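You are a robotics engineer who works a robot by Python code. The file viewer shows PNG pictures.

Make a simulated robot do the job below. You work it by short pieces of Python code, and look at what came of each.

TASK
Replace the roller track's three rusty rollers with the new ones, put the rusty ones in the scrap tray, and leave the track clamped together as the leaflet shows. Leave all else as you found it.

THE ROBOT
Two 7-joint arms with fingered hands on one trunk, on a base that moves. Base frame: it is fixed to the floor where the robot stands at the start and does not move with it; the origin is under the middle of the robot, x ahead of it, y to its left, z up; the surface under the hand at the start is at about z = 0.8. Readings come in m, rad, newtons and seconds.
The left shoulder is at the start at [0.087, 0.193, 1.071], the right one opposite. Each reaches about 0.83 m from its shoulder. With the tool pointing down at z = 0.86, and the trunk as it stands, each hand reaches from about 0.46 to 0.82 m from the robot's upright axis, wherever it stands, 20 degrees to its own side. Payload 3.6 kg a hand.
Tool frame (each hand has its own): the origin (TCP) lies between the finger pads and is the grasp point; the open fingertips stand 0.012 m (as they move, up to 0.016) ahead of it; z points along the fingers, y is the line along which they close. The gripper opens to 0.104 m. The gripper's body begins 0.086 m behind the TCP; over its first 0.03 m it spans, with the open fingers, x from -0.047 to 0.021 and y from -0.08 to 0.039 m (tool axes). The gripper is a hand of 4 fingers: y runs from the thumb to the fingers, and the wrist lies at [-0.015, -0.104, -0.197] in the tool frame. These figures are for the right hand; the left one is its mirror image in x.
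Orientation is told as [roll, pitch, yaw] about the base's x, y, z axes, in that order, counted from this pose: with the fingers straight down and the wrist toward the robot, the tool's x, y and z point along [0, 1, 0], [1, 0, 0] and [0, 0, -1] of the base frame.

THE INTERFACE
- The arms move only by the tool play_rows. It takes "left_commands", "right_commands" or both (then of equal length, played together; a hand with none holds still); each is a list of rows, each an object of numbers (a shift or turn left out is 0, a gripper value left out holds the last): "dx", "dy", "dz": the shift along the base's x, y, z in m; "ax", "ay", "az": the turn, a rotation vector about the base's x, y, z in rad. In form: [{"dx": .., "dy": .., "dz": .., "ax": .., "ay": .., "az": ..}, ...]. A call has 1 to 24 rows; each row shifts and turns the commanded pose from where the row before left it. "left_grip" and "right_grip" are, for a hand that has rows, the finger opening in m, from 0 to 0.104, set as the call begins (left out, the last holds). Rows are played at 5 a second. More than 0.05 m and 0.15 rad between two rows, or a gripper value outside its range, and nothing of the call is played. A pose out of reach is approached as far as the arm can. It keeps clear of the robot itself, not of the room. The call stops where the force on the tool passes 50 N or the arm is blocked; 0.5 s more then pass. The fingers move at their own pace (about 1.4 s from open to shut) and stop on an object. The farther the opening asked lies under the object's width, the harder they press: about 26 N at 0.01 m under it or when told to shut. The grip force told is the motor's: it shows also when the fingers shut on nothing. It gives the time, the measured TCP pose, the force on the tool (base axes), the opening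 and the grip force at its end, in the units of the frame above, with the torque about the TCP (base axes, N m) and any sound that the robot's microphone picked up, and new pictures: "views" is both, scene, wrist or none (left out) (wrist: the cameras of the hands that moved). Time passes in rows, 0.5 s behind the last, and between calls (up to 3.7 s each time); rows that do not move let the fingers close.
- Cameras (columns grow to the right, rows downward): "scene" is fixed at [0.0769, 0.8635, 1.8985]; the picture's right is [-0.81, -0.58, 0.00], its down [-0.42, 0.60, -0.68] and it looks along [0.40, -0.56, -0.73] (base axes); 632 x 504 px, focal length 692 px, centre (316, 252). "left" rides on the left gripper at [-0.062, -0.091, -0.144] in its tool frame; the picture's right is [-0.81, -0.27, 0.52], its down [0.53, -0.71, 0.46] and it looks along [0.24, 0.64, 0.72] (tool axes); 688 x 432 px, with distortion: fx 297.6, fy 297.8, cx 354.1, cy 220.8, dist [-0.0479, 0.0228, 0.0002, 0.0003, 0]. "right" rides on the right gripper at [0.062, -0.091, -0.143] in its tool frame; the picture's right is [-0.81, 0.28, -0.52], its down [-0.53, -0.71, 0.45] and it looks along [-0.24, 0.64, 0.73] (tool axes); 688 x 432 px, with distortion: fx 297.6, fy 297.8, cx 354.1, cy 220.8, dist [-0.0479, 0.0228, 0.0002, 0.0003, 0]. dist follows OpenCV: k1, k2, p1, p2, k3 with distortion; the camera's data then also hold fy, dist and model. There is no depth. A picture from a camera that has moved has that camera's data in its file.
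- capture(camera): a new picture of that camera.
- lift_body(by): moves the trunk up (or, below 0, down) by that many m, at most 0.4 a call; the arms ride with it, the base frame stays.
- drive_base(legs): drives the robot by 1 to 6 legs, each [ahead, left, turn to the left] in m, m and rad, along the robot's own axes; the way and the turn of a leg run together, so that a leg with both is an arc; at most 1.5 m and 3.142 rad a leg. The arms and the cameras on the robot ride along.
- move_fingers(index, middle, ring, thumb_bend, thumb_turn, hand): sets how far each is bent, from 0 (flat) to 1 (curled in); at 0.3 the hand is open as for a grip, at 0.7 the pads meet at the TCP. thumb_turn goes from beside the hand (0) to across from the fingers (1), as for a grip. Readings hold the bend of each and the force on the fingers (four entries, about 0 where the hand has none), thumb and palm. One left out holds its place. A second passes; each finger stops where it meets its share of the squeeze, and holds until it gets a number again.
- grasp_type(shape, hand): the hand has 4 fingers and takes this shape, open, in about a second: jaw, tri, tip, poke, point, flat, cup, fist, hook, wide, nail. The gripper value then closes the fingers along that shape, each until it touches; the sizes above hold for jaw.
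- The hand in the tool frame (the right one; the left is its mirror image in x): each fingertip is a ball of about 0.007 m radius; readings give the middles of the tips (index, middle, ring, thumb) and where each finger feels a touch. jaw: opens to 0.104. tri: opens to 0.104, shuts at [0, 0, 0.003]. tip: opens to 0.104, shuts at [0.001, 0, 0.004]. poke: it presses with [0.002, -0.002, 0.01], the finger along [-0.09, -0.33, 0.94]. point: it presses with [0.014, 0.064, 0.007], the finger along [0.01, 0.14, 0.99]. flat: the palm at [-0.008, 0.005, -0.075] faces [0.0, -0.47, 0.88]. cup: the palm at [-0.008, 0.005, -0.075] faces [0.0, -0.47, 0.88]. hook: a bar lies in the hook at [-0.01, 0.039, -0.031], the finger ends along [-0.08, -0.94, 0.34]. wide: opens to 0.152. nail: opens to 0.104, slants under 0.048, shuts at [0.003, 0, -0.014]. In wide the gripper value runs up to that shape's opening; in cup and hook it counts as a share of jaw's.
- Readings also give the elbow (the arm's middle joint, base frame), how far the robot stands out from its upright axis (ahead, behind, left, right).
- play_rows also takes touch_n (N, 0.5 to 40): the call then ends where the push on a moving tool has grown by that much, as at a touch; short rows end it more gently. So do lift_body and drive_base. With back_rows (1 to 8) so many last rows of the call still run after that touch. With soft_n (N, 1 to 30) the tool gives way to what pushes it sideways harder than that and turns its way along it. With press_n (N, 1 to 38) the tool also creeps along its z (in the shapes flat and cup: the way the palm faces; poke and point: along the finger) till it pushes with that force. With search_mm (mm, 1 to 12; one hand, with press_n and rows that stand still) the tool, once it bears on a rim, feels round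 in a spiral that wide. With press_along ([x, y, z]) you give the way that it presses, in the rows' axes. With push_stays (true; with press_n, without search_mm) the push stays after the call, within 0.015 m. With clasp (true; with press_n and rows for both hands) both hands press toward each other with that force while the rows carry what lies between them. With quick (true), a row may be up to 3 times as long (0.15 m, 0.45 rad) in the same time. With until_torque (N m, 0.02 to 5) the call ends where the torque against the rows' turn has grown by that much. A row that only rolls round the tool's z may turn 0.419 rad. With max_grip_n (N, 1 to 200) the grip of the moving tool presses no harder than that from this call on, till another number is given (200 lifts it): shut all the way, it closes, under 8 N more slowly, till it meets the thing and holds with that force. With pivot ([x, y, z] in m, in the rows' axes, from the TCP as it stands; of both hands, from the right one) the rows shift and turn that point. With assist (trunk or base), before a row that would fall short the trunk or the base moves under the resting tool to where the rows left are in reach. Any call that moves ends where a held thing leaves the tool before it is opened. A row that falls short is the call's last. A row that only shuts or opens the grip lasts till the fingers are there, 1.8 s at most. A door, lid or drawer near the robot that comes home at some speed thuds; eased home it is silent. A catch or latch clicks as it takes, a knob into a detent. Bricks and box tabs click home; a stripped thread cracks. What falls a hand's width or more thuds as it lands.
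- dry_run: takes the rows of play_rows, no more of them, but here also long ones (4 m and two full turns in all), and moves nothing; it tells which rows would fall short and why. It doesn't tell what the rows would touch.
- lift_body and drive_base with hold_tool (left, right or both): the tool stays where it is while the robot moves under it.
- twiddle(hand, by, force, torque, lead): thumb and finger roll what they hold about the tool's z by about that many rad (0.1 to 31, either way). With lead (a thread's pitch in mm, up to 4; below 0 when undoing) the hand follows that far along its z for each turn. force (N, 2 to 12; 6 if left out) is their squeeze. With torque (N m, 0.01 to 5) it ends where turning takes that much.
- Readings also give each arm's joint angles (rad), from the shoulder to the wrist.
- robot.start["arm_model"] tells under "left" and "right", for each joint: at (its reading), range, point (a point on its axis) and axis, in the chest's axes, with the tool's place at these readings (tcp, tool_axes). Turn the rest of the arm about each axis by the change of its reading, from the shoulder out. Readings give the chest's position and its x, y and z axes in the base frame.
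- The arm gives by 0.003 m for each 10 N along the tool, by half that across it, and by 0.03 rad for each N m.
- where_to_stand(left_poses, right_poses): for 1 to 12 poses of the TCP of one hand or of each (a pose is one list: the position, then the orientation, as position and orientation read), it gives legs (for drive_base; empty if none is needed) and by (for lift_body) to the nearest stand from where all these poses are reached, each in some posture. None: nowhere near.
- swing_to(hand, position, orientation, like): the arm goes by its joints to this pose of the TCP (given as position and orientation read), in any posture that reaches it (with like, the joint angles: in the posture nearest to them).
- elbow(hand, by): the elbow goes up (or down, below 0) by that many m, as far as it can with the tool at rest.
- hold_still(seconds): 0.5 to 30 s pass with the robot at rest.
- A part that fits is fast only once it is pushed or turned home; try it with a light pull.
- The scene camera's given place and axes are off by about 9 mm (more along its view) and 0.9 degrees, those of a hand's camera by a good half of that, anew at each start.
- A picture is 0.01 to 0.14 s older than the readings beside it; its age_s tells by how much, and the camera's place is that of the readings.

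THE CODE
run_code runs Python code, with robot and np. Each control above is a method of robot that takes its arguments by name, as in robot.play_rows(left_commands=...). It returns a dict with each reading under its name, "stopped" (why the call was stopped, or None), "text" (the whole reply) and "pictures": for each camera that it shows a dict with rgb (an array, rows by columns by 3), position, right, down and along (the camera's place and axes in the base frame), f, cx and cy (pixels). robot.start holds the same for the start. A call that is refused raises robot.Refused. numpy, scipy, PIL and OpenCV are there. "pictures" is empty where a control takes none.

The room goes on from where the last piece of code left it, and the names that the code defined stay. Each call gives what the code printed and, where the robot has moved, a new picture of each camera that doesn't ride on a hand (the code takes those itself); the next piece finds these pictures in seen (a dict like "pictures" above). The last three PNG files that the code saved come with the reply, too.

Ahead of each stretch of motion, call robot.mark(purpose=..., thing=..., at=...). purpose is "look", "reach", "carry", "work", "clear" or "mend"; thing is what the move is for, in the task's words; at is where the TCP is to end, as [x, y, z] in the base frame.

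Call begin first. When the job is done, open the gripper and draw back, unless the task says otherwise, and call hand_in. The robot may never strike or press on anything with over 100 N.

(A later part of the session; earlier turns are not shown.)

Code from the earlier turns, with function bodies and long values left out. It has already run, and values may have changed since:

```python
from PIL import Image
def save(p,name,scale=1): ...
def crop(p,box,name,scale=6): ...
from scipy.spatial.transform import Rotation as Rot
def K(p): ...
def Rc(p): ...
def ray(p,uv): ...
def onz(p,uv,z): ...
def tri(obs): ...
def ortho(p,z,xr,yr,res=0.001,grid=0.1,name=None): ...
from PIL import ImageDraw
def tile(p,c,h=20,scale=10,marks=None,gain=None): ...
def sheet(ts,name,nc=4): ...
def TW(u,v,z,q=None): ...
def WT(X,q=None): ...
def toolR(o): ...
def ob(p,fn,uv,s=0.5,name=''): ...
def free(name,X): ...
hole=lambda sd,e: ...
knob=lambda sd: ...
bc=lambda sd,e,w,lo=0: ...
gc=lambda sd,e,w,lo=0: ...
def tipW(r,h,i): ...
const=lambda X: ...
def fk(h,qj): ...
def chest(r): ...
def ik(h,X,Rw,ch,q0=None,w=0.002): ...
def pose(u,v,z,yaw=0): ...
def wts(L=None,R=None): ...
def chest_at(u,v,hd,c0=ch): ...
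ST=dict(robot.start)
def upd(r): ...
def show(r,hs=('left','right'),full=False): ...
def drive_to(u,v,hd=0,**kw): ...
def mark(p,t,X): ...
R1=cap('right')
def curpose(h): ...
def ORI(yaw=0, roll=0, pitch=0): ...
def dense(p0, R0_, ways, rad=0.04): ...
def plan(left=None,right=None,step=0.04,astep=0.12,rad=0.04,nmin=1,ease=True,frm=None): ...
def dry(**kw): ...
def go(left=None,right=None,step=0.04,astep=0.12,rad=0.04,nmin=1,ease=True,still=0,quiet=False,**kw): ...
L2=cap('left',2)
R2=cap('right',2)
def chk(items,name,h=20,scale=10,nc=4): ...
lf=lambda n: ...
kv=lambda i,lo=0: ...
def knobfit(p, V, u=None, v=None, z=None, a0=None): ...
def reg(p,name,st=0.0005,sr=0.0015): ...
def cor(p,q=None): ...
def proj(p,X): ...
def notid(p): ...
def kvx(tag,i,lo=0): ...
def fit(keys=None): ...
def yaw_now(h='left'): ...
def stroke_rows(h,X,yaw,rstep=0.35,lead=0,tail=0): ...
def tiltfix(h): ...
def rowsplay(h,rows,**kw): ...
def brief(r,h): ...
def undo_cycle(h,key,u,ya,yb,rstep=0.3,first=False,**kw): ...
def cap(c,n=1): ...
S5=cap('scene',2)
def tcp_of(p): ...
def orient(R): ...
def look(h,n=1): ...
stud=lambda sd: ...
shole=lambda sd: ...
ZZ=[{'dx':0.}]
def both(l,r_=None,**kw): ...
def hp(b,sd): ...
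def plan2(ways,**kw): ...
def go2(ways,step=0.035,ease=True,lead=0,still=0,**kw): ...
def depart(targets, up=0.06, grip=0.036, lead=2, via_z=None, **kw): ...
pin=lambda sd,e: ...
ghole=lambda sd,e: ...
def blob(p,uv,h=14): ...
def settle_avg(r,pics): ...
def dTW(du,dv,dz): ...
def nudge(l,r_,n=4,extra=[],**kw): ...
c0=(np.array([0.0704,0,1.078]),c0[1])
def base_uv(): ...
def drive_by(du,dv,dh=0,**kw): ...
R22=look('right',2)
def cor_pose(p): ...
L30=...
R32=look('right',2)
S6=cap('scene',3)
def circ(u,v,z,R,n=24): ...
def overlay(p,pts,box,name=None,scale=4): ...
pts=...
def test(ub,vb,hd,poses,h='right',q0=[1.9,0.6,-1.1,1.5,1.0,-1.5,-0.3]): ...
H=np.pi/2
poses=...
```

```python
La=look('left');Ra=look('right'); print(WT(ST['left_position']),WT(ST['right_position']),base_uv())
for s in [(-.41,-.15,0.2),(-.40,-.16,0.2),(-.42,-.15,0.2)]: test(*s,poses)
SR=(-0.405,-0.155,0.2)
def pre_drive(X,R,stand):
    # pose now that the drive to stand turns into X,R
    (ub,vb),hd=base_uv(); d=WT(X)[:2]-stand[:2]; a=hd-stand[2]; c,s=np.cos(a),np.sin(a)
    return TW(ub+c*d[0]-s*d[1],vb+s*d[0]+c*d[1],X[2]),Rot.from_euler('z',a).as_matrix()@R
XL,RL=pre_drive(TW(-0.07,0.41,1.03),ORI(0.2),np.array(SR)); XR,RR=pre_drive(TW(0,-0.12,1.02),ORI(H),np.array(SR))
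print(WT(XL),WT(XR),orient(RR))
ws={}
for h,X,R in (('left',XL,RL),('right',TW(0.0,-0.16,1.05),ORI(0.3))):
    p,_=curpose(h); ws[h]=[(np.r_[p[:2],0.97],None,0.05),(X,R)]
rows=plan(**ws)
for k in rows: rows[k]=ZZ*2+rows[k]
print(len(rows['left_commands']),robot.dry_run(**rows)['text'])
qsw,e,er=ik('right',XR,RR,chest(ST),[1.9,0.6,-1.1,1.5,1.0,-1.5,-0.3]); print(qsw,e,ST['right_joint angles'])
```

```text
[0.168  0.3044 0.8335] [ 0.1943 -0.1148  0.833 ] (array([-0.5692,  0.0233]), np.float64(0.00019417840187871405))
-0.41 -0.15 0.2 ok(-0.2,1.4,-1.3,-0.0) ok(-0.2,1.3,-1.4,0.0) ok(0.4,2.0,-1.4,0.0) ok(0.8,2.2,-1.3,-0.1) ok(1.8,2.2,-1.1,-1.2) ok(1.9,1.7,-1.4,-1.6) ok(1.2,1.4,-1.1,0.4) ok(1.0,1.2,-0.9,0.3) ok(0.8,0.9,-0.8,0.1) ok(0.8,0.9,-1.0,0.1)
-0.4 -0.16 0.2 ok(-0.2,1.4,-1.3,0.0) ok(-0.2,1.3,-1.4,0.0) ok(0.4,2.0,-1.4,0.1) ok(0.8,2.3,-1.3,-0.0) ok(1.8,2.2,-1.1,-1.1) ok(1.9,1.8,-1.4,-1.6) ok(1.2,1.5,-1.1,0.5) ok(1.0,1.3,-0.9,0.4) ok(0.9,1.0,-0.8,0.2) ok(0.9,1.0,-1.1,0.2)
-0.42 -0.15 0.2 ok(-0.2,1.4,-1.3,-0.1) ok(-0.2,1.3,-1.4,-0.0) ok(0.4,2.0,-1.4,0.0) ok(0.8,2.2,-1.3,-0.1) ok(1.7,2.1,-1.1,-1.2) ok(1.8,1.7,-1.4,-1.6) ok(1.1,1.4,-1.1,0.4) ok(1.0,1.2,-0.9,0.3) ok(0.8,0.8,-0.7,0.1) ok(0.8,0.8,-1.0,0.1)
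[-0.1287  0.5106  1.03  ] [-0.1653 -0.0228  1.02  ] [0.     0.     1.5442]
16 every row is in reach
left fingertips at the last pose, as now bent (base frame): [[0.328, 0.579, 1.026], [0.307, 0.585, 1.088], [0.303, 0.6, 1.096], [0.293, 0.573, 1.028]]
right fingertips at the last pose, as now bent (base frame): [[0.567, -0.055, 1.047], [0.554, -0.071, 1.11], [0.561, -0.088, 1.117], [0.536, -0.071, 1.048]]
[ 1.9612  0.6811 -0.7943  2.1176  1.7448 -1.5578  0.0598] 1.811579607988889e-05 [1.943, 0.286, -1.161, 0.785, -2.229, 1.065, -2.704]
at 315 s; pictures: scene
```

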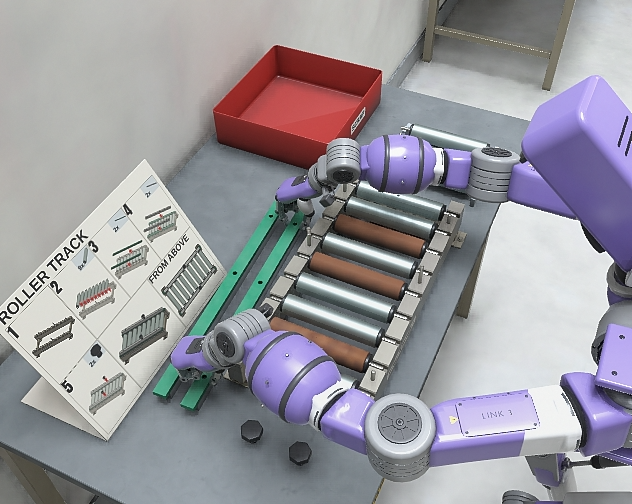

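```python
mark('clear','near green strip',XL)
r=upd(robot.play_rows(**rows,left_grip=0.036,right_grip=0.036)); show(r)
qa=np.array(r['right_joint angles']); c=chest(ST)
for t in np.linspace(0,1,9):
    p,R,pts=fk('right',qa+(qsw-qa)*t); print(round(t,2),WT(c[0]+c[1]@p),'wrist',WT(c[0]+c[1]@pts[5]))
S7=cap('scene',2); crop(S7,(140,170,340,430),'a.png',5)
```

```text
t 319.3 stopped: None
  left uvz [-0.1301  0.5096  1.0307] ori [-0.007  -0.002  -0.0022] F [0.0, -0.8, 0.6] T [-0.02, 0.0, 0.0] w 0.0371 gf 0.0 ff [0.1, 0.1, 0.0, 0.0, 0.0, 0.0]
  right uvz [-0.0029 -0.1601  1.0522] ori [-0.001  -0.007   0.2998] F [-0.1, -0.7, 0.3] T [-0.01, 0.02, 0.0] w 0.0367 gf 0.1 ff [0.0, 0.0, 0.0, 0.0, 0.1, 0.0]
  | left joints allow a turn about the tool's z of: [1.396, -1.222]
  | right joints allow a turn about the tool's z of: [2.443, -0.349]
0.0 [-0.0016 -0.1603  1.0525] wrist [-0.0982 -0.2058  1.249 ]
0.12 [-0.0587 -0.0227  1.1077] wrist [-0.1055 -0.1931  1.2449]
0.25 [-0.1214  0.0415  1.2219] wrist [-0.1134 -0.1813  1.2407]
0.38 [-0.1264  0.0296  1.3371] wrist [-0.1219 -0.1703  1.2366]
0.5 [-0.0636 -0.0109  1.385 ] wrist [-0.1309 -0.1601  1.2325]
0.62 [ 0.0134 -0.0288  1.3358] wrist [-0.1404 -0.1508  1.2285]
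0.75 [ 0.0325 -0.0135  1.2174] wrist [-0.1503 -0.1424  1.2245]
0.88 [-0.0378  0.0023  1.0932] wrist [-0.1605 -0.1348  1.2205]
1.0 [-0.1651 -0.0228  1.0193] wrist [-0.1711 -0.1281  1.2166]
at 319 s; pictures: scene, a.png
```

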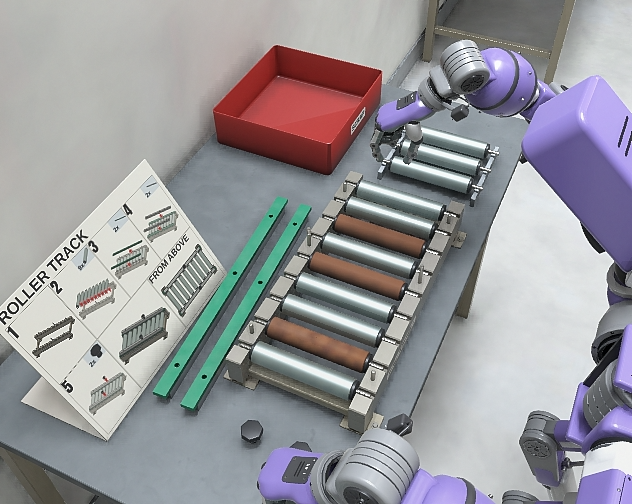

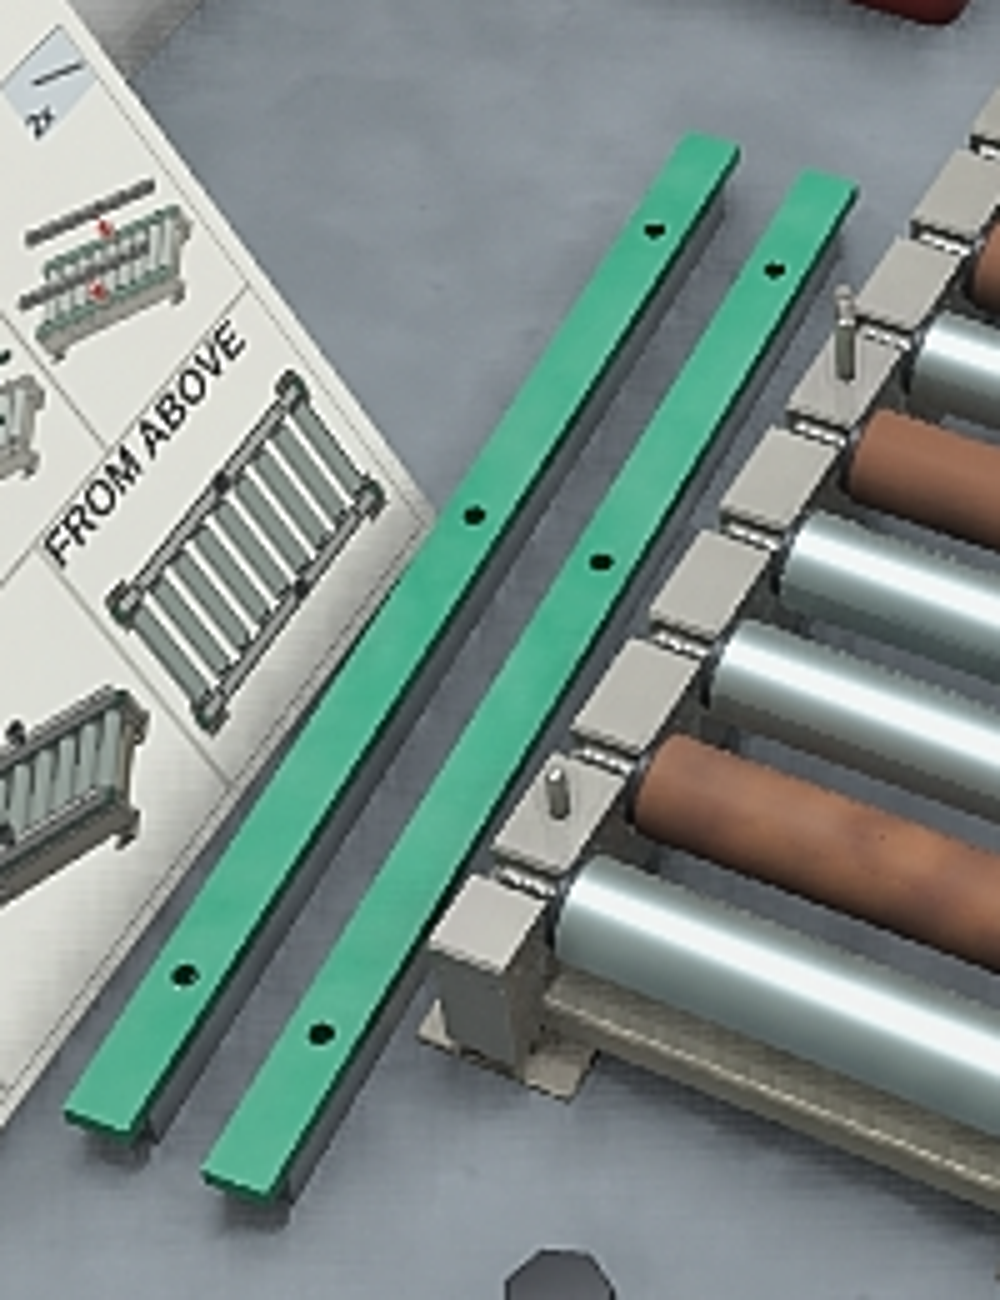

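```python
ZR=0.876
mark('reach','rusty roller',TW(0,-0.12,ZR+0.001))
try:
    r=upd(robot.swing_to(hand='right',position=[float(x) for x in XR],orientation=[float(x) for x in orient(RR)],like=[float(x) for x in qsw])); show(r,['right']); print(r['right_joint angles'])
except robot.Refused as e: print('refused',e)
```

```text
t 324.1 stopped: None
  right uvz [-0.1656 -0.0238  1.02  ] ori [-0.001   0.001   1.3698] F [-0.3, -0.6, -0.4] T [-0.02, -0.02, 0.0] w 0.0367 gf 0.1 ff [0.0, 0.1, 0.0, 0.0, 0.0, 0.0]
[1.969, 0.686, -0.801, 2.119, 1.747, -1.553, 0.061]
at 324 s; pictures: scene
```

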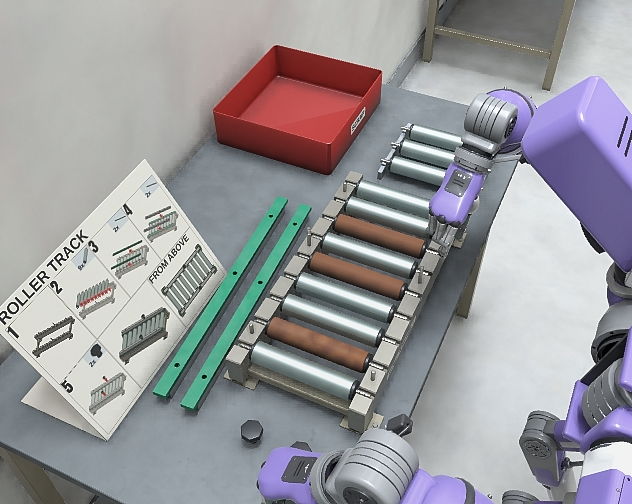

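```python
(ub,vb),hd=base_uv()
r=drive_by(SR[0]-ub,SR[1]-vb,SR[2]-hd); show(r)
if not r['stopped']:
    r=upd(robot.grasp_type(shape='tri',hand='right'))
    r=go(right=[(TW(0,-0.12,0.925),ORI(H))],right_grip=0.046,still=2); print(r['right_fingertips'],r['right_bend'])
    R40=look('right',2);L40=look('left');save(R40,'a.png',2);save(L40,'b.png',2); print(WT(ST['right_position']))
```

```text
base (array([-0.4055, -0.1545]), np.float64(0.2059390540644836))
t 326.5 stopped: None
  left uvz [-0.076   0.4119  1.0312] ori [-0.005   0.      0.2048] F [-0.4, 0.3, -0.1] T [0.0, -0.02, -0.02] w 0.0371 gf 0.1 ff [0.0, 0.1, 0.1, 0.1, 0.0, 0.1]
  right uvz [-0.0024 -0.1169  1.0196] ori [-0.002   0.002   1.5758] F [0.8, 0.8, -0.5] T [-0.01, 0.02, -0.02] w 0.0367 gf 0.1 ff [0.1, 0.1, 0.0, 0.1, 0.0, 0.1]
t 329.1 stopped: None
  right uvz [-0.0006 -0.1217  0.9255] ori [0.     0.002  1.5758] F [0.0, -0.2, -0.1] T [-0.02, -0.03, 0.02] w 0.0459 gf 0.2 ff [0.1, 0.0, 0.0, 0.0, 0.0, 0.0]
  | right joints allow a turn about the tool's z of: [2.967, -3.142]
[[0.0096, 0.0291, 0.0043], [-0.0092, 0.0287, 0.0039], [-0.0248, -0.0066, -0.0549], [0.0001, -0.0313, 0.0032]] [0.53, 0.53, 0.95, 0.52, 1.0]
[-0.0002 -0.1208  0.924 ]
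at 329 s; pictures: scene, a.png, b.png
```

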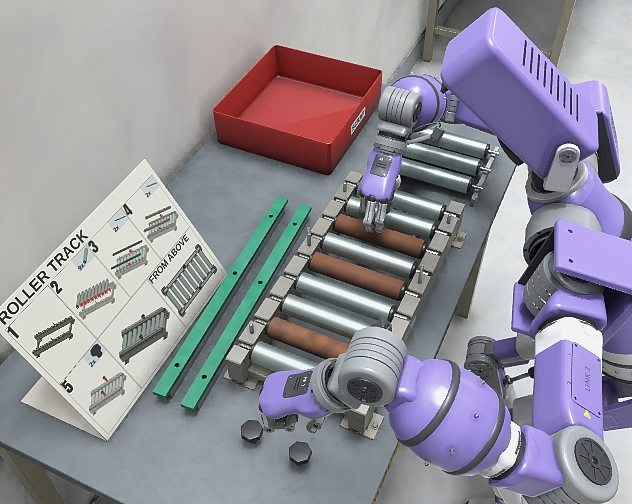

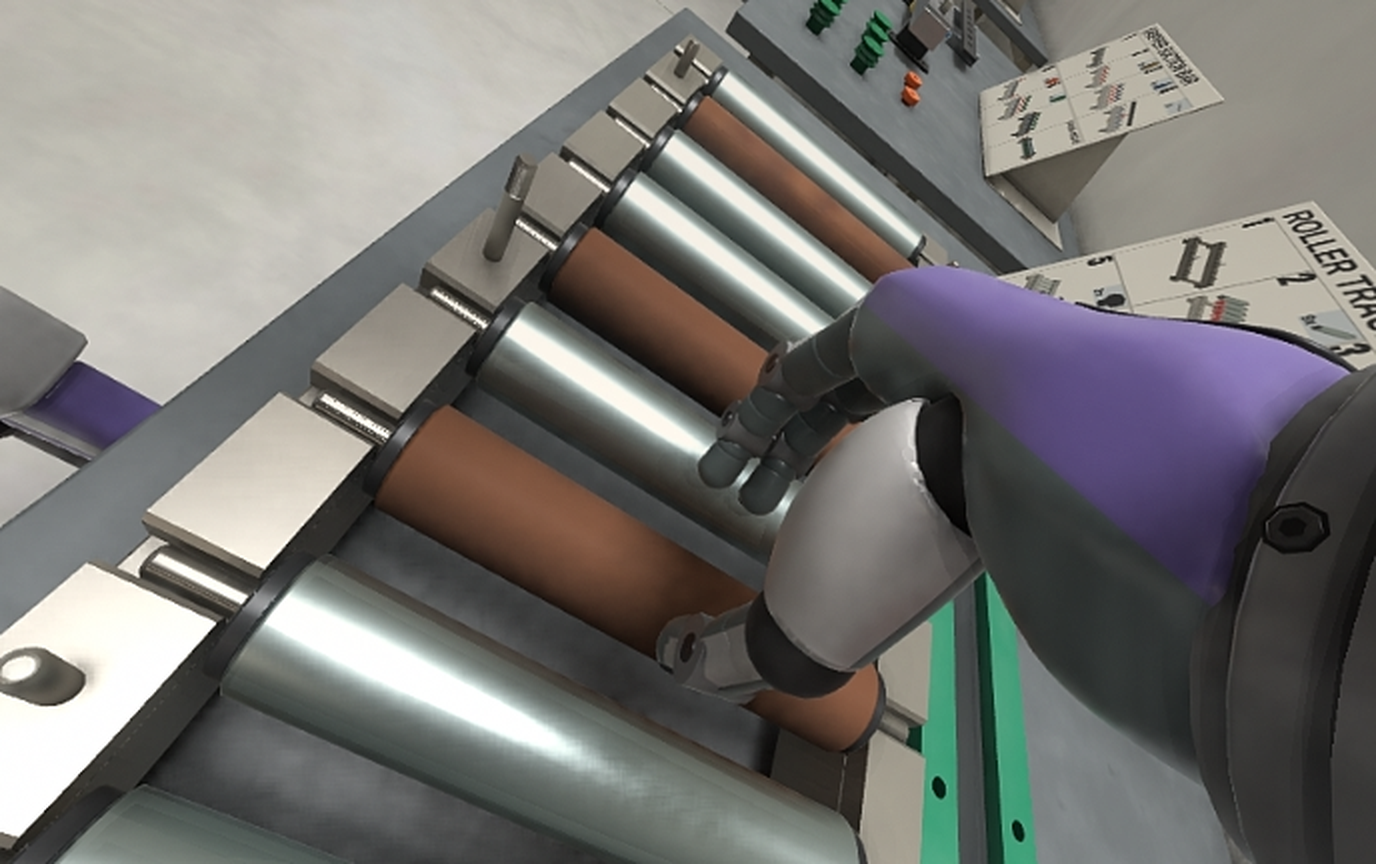

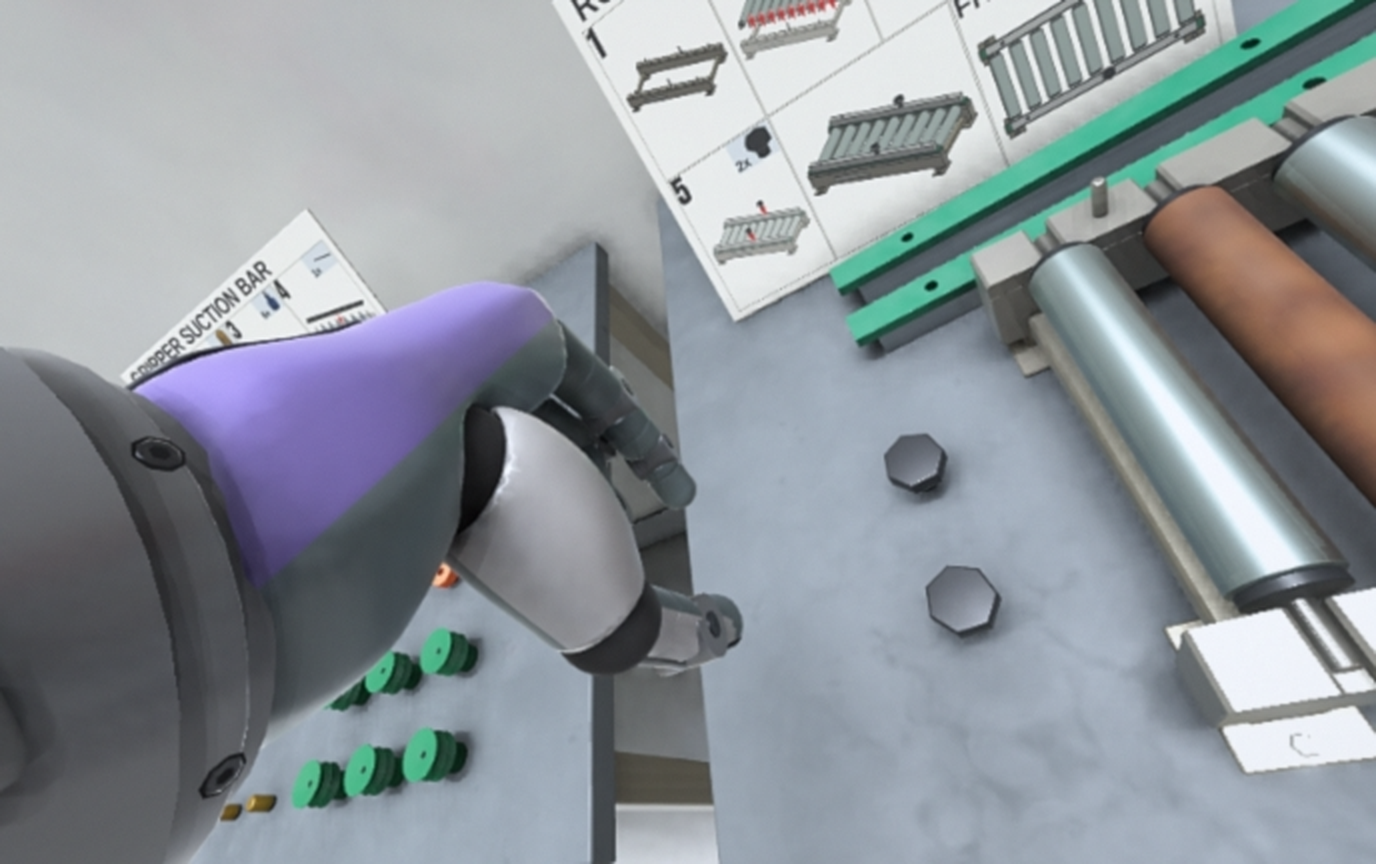

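```python
chk([(R40,pin(-1,-1)),(R40,stud(-1)),(R40,pin(-1,1)),(L40,pin(1,1))],'a.png')
def rollpts(v,z=None,u=0.):
    z=z or ZR
    return np.concatenate([circ(u+s*0.092,v,z,0.02,32) for s in (-1,1)]+[circ(u+s*0.126,v,z,0.004,10) for s in (-1,1)])
overlay(R40,np.concatenate([rollpts(v) for v in (-0.06,-0.12,-0.18)]),(0,100,500,432),'b.png',3)
```

```text
right [  9.5 332.6]
right [264.   78.7]
right [347.9  20.1]
left [549.5  90.8]
at 329 s; pictures: a.png, b.png
```

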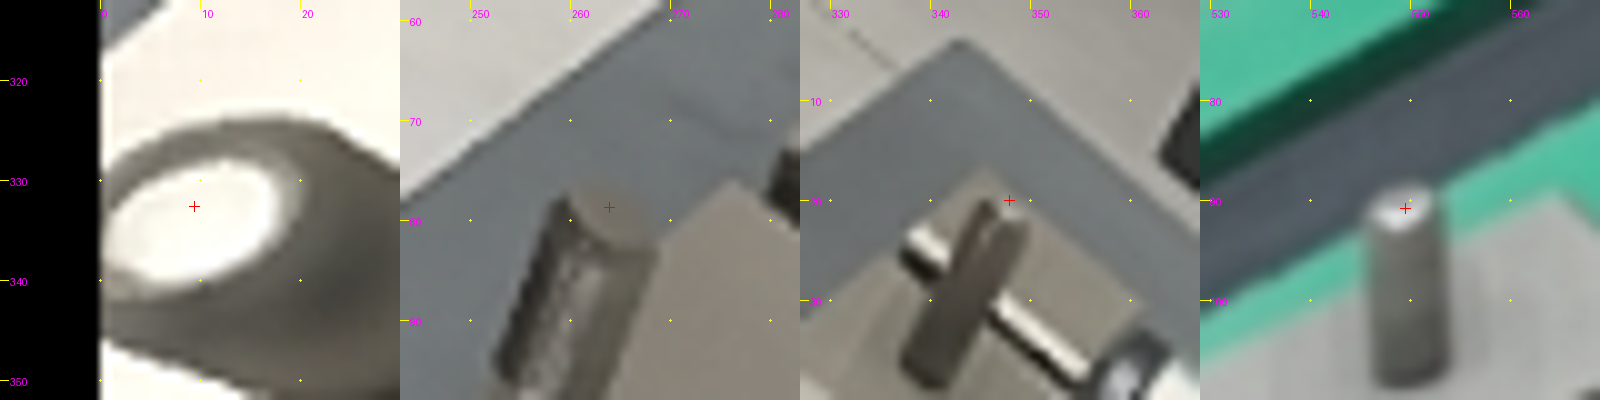

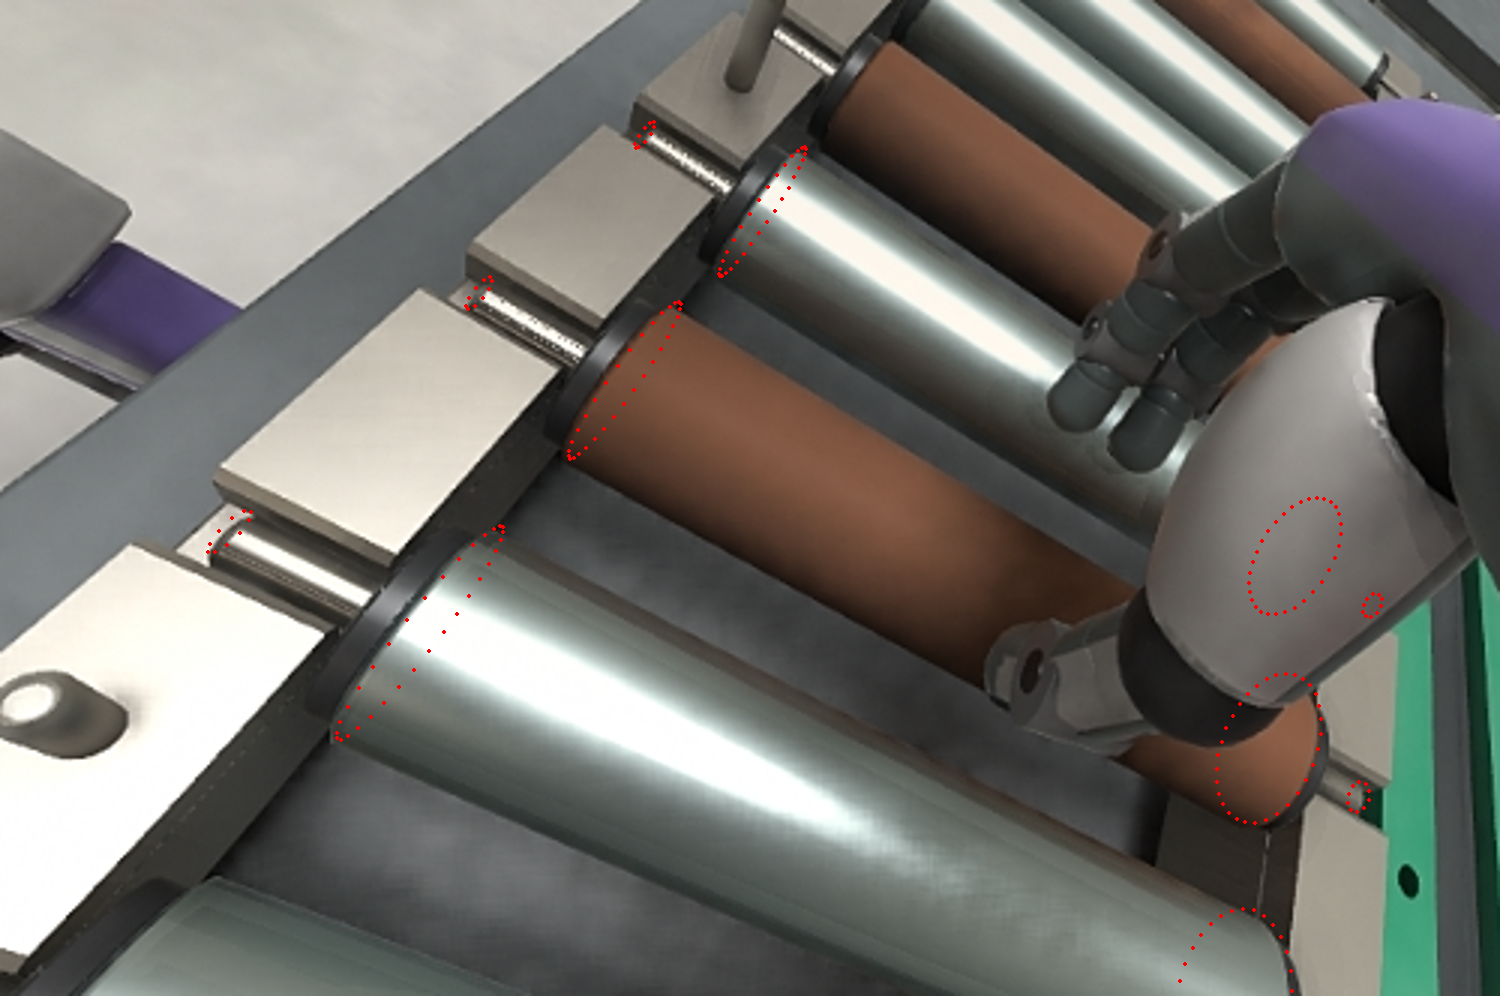

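```python
settle_avg(r,[R40])
def pick_roller(u,v,z,up,thing,place,grip=18):
    r=go(right=[(TW(u,v+0.001,z+0.0012),ORI(H))],step=0.008,touch_n=6)
    if r['stopped']: return r,None,None
    r=rowsplay('right',ZZ*3,grip=0.02,max_grip_n=grip); show(r,['right']); print(r['right_fingertips'])
    a=look('right',2)
    mark('carry',thing,place)
    r=rowsplay('right',[dict(dz=up*k) for k in (0.08,0.14,0.2,0.23,0.2,0.15)],touch_n=14); show(r,['right']); print(r['right_fingertips'])
    return r,a,look('right',2)
TRAY=[(0.40,-0.48,0.25),(0.34,-0.48,0.15),(0.28,-0.48,0.0)]
r,R41,R42=pick_roller(0,-0.12,ZR,0.045,'rusty roller',TW(TRAY[0][0],TRAY[0][1],0.825))
if R42 is not None:
    save(R41,'a.png',2);save(R42,'b.png',2)
```

```text
t 331.6 stopped: stopped in row 8 (right hand): the force on the tool changed by as much as was asked; the commanded pose now lies on the row's line, as far along as the tool got
  right uvz [-0.0002 -0.121   0.8872] ori [-0.005  -0.006   1.5648] F [-0.1, -3.6, 1.9] T [0.11, -0.01, -0.03] w 0.0457 gf 0.1 ff [0.0, 3.9, 0.0, 0.0, 0.0, 0.0]
  | right joints allow a turn about the tool's z of: [2.967, -3.316]
  | stopped in row 8 (right hand): the force on the tool changed by as much as was asked; the commanded pose now lies on the row's line, as far along as the tool got
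at 332 s; pictures: scene
```

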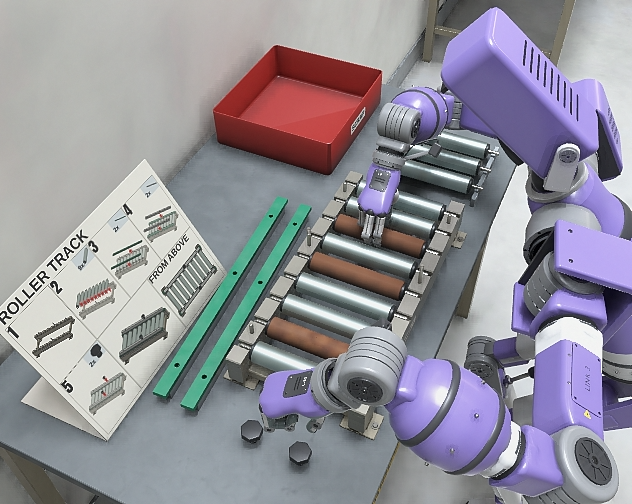

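```python
print(r['text'])
R41=look('right',2);crop(R41,(230,140,500,380),'a.png',5); S8=cap('scene',2);crop(S8,(340,190,410,270),'b.png',12)
```

```text
clock: 331.6
left_position: [0.3822, 0.4872, 1.0306]
left_orientation: [-0.003, 0.0, 0.378]
left_force: [0.2, 0.3, -0.5]
left_wrist_torque: [0.02, 0.01, -0.01]
left_gripper_width: 0.0371
left_grip_force: 0.0
left_shape: tip
left_bend: [0.56, 0.93, 0.95, 0.55, 1.0]
left_finger forces: [0.1, 0.1, 0.0, 0.0, 0.0, 0.1]
left_fingertips: [[-0.0001, 0.025, 0.0038], [0.0075, -0.0038, -0.0476], [0.0257, -0.0065, -0.0556], [-0.0001, -0.0258, 0.0031]]
left_joint angles: [2.367, 1.653, -1.244, 1.758, 1.587, -1.449, 0.112]
left_elbow: [0.0428, 0.377, 1.082]
right_position: [0.5465, -0.0239, 0.8872]
right_orientation: [-0.005, -0.006, 1.738]
right_force: [-0.1, -3.6, 1.9]
right_wrist_torque: [0.11, -0.01, -0.03]
right_gripper_width: 0.0457
right_grip_force: 0.1
right_shape: tri
right_bend: [0.52, 0.53, 0.95, 0.52, 1.0]
right_finger forces: [0.0, 3.9, 0.0, 0.0, 0.0, 0.0]
right_fingertips: [[0.009, 0.0298, 0.0038], [-0.0092, 0.0287, 0.0039], [-0.0248, -0.0066, -0.0549], [0.0001, -0.0313, 0.0032]]
right_touch: [-, [-0.0088, 0.048, -0.0017], -, -]
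right_joint angles: [1.63, 0.794, -0.901, 2.246, 1.47, -1.349, -0.061]
right_elbow: [0.5747, -0.3905, 0.9671]
right joints allow a turn about the tool's z of: [2.967, -3.316]
trunk travel left (down, up): [-0.303, 0.233]
robot x, y, heading: [0.1536, -0.1269, 0.383]
stands out: [0.49, 0.284, 0.582, 0.474]
chest position: [0.2169, -0.1022, 1.0844]
chest axes: [[0.7693, 0.3067, -0.5605], [-0.3702, 0.929, 0.0004], [0.5208, 0.2072, 0.8282]]
stopped in row 8 (right hand): the force on the tool changed by as much as was asked; the commanded pose now lies on the row's line, as far along as the tool got
at 332 s; pictures: a.png, b.png
```

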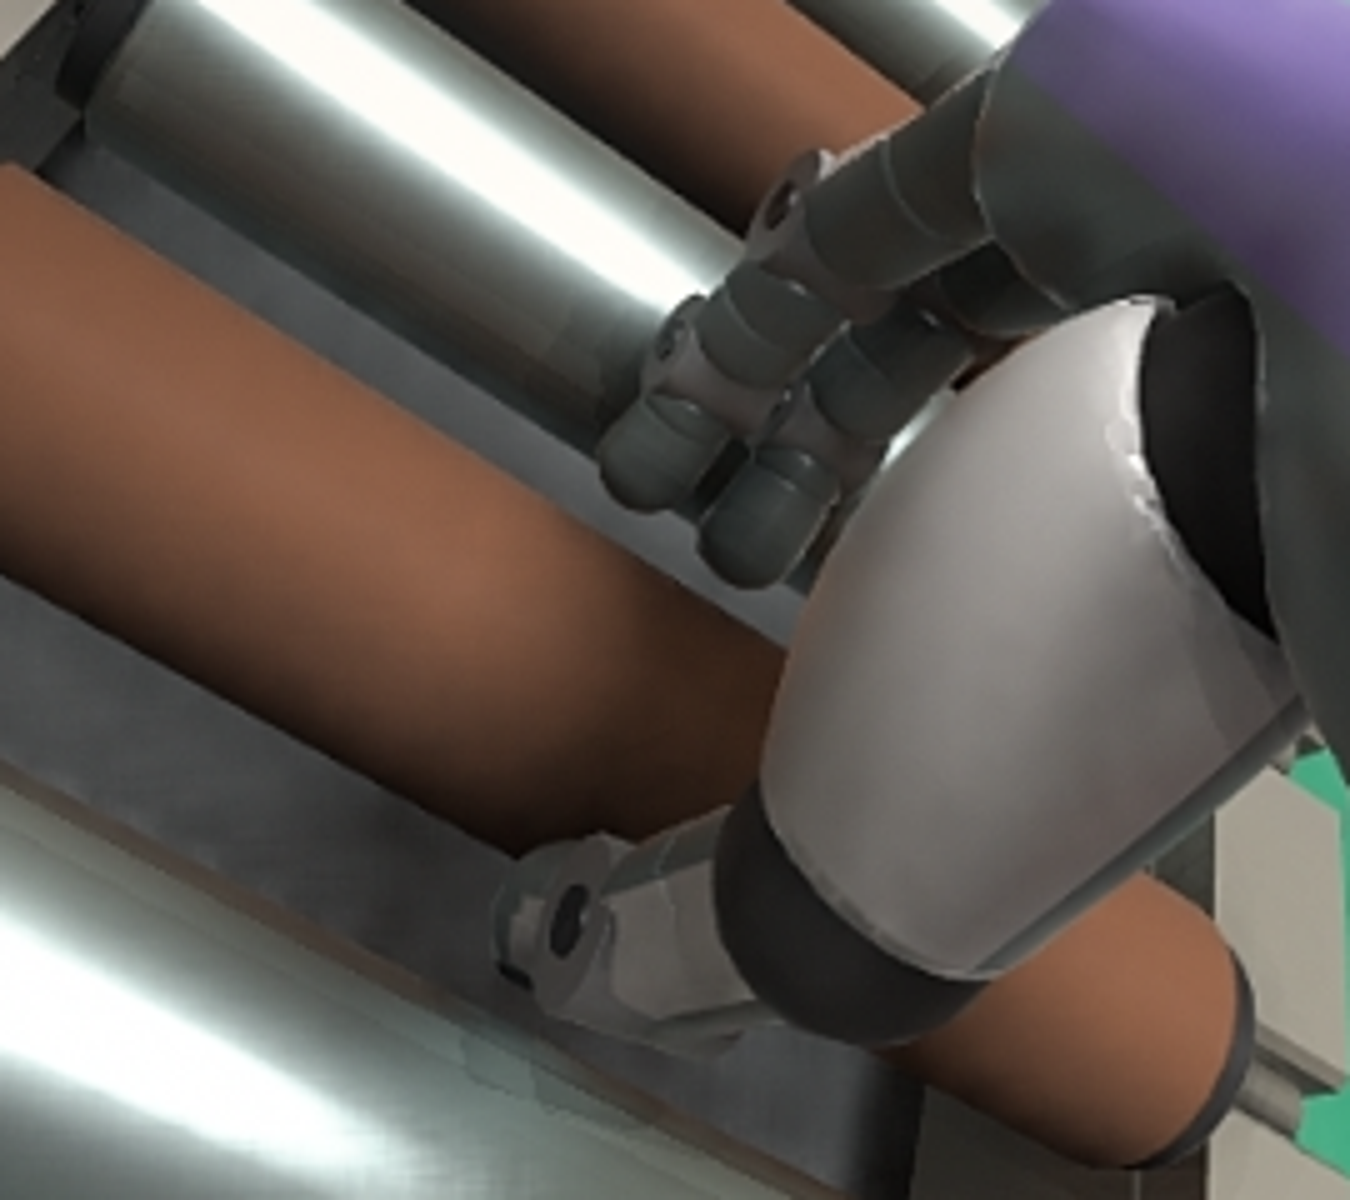

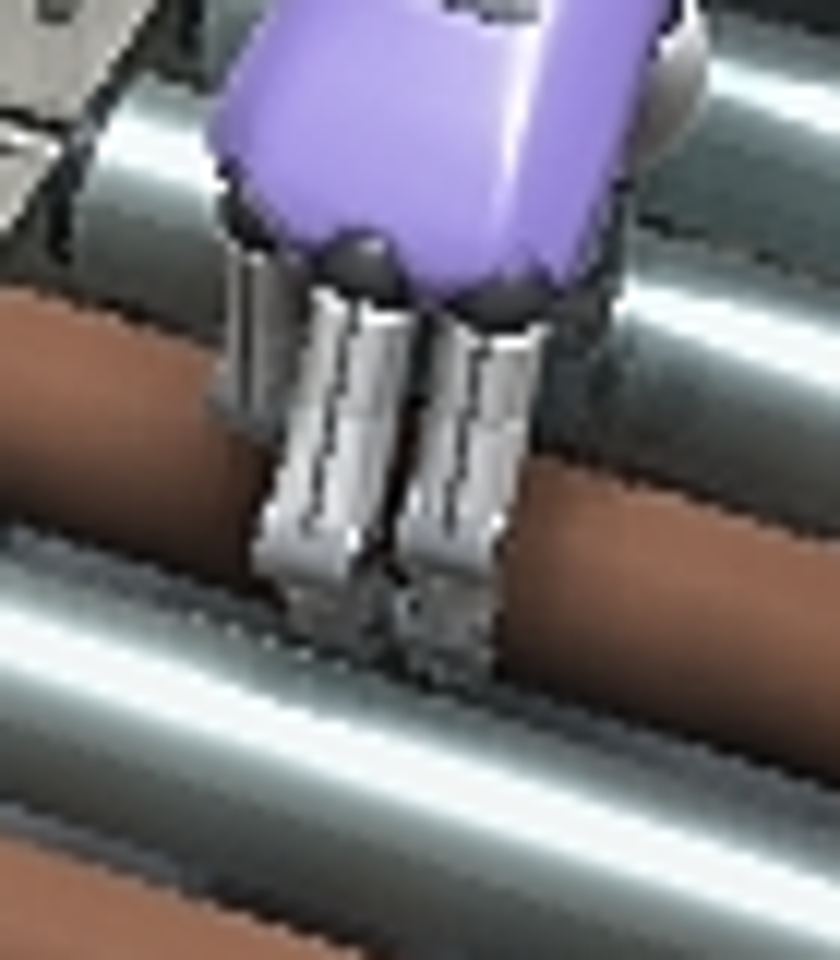

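```python
TL=0.10
settle_avg(r,[R41])
r=go(right=[(TW(0,-0.12,0.883),ORI(H,roll=TL))],nmin=4,ease=False,right_grip=0.040,touch_n=7); print([l for l in r['text'].split('\n') if 'touch' in l or 'right_fingertips' in l])
r=rowsplay('right',ZZ*3,grip=0.02,max_grip_n=18); show(r,['right']); print([l for l in r['text'].split('\n') if 'touch' in l or 'right_fingertips' in l])
R42=look('right',2);crop(R42,(130,130,500,400),'a.png',4)
```

```text
t 332.9 stopped: None
  right uvz [-0.0003 -0.1186  0.8847] ori [ 0.002  -0.097   1.5708] F [0.8, -1.7, 0.4] T [0.0, 0.01, -0.01] w 0.0384 gf 0.1 ff [0.0, 1.9, 0.0, 0.1, 0.5, 0.0]
  | right joints allow a turn about the tool's z of: [0.698, -3.316]
['right_fingertips: [[0.0093, 0.0274, 0.0044], [-0.009, 0.0256, 0.0037], [-0.0248, -0.0066, -0.0549], [-0.0002, -0.0301, 0.0028]]', 'right_touch: [-, [-0.0098, 0.0447, -0.0018], -, [-0.0001, -0.0227, 0.006]]']
t 334.4 stopped: None
  right uvz [-0.0003 -0.1184  0.8849] ori [ 0.002  -0.095   1.5708] F [-0.1, -0.2, 1.3] T [0.0, 0.01, -0.07] w 0.0302 gf 17.5 ff [7.9, 8.0, 0.0, 0.0, 17.3, 0.0]
  | right joints allow a turn about the tool's z of: [0.698, -3.316]
['right_fingertips: [[0.0088, 0.0205, 0.0043], [-0.0079, 0.021, 0.0034], [-0.0252, -0.0058, -0.0627], [0.0, -0.0274, 0.0032]]', 'right_touch: [[0.0085, 0.0155, 0.0047], [-0.0086, 0.0156, 0.0051], -, [-0.0003, -0.023, 0.0041]]']
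at 334 s; pictures: scene, a.png
```

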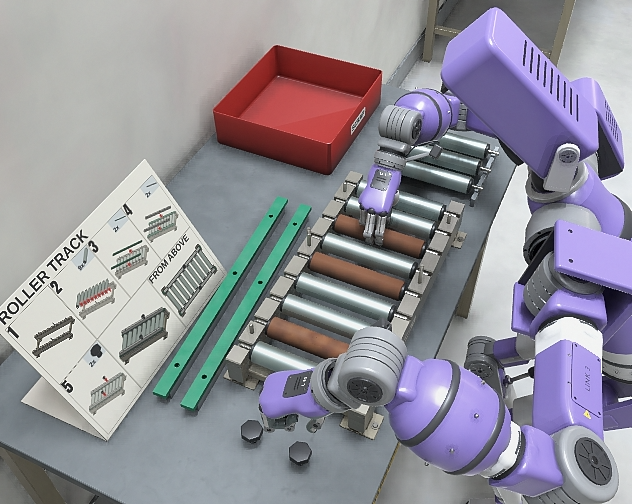

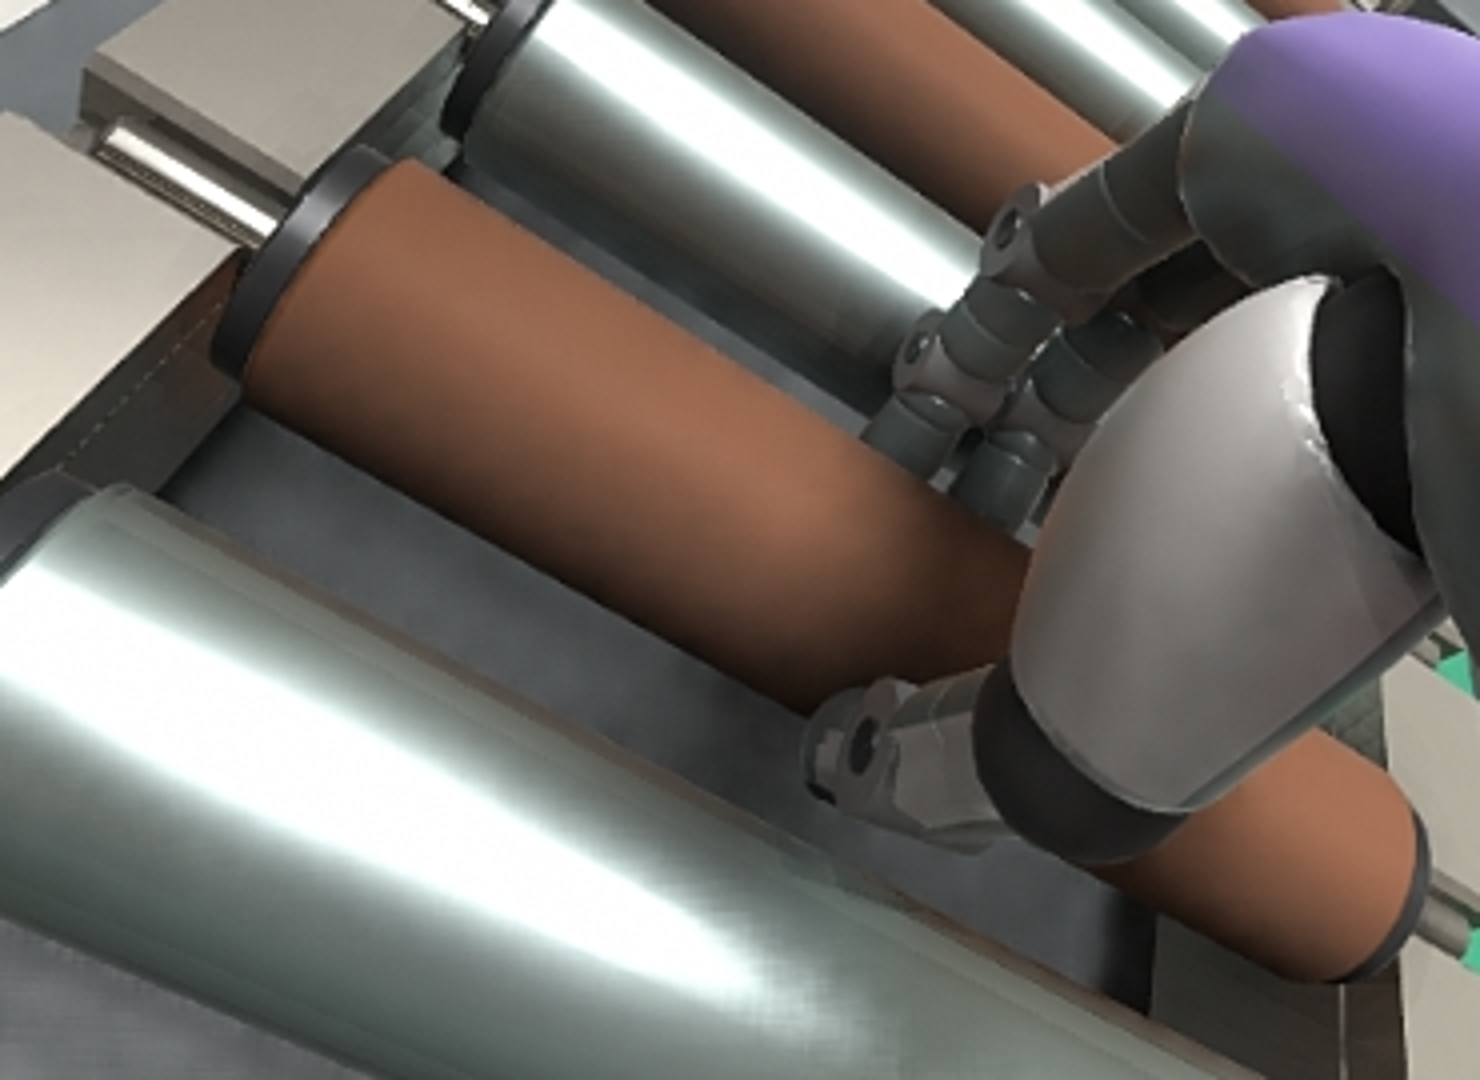

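```python
def tinfo(r): print([l for l in r['text'].split('\n') if 'touch' in l or 'right_fingertips' in l])
mark('carry','rusty roller',TW(TRAY[0][0],TRAY[0][1],0.83))
r=rowsplay('right',[dict(dz=0.05*k) for k in (0.06,0.12,0.2,0.25,0.22,0.15)],touch_n=14); show(r,['right']); tinfo(r)
R43=look('right',2);crop(R43,(100,130,500,400),'a.png',4)
```

```text
t 336.0 stopped: stopped in row 4 (right hand): the held thing left the tool; the commanded pose is now the measured one
  right uvz [-0.0013 -0.1159  0.9041] ori [ 0.002  -0.095   1.5728] F [0.4, -1.2, 0.5] T [-0.02, 0.03, 0.01] w 0.0177 gf 0.1 ff [0.0, 0.0, 0.1, 0.0, 0.3, 0.1]
  | right joints allow a turn about the tool's z of: [0.698, -3.316]
  | stopped in row 4 (right hand): the held thing left the tool; the commanded pose is now the measured one
['right_fingertips: [[0.0095, 0.0173, 0.0035], [-0.0089, 0.017, 0.0042], [-0.0253, -0.0071, -0.0551], [-0.0005, -0.0189, 0.0044]]', 'right_touch: [-, -, -, [-0.0004, -0.0161, 0.0099]]']
at 336 s; pictures: scene, a.png
```

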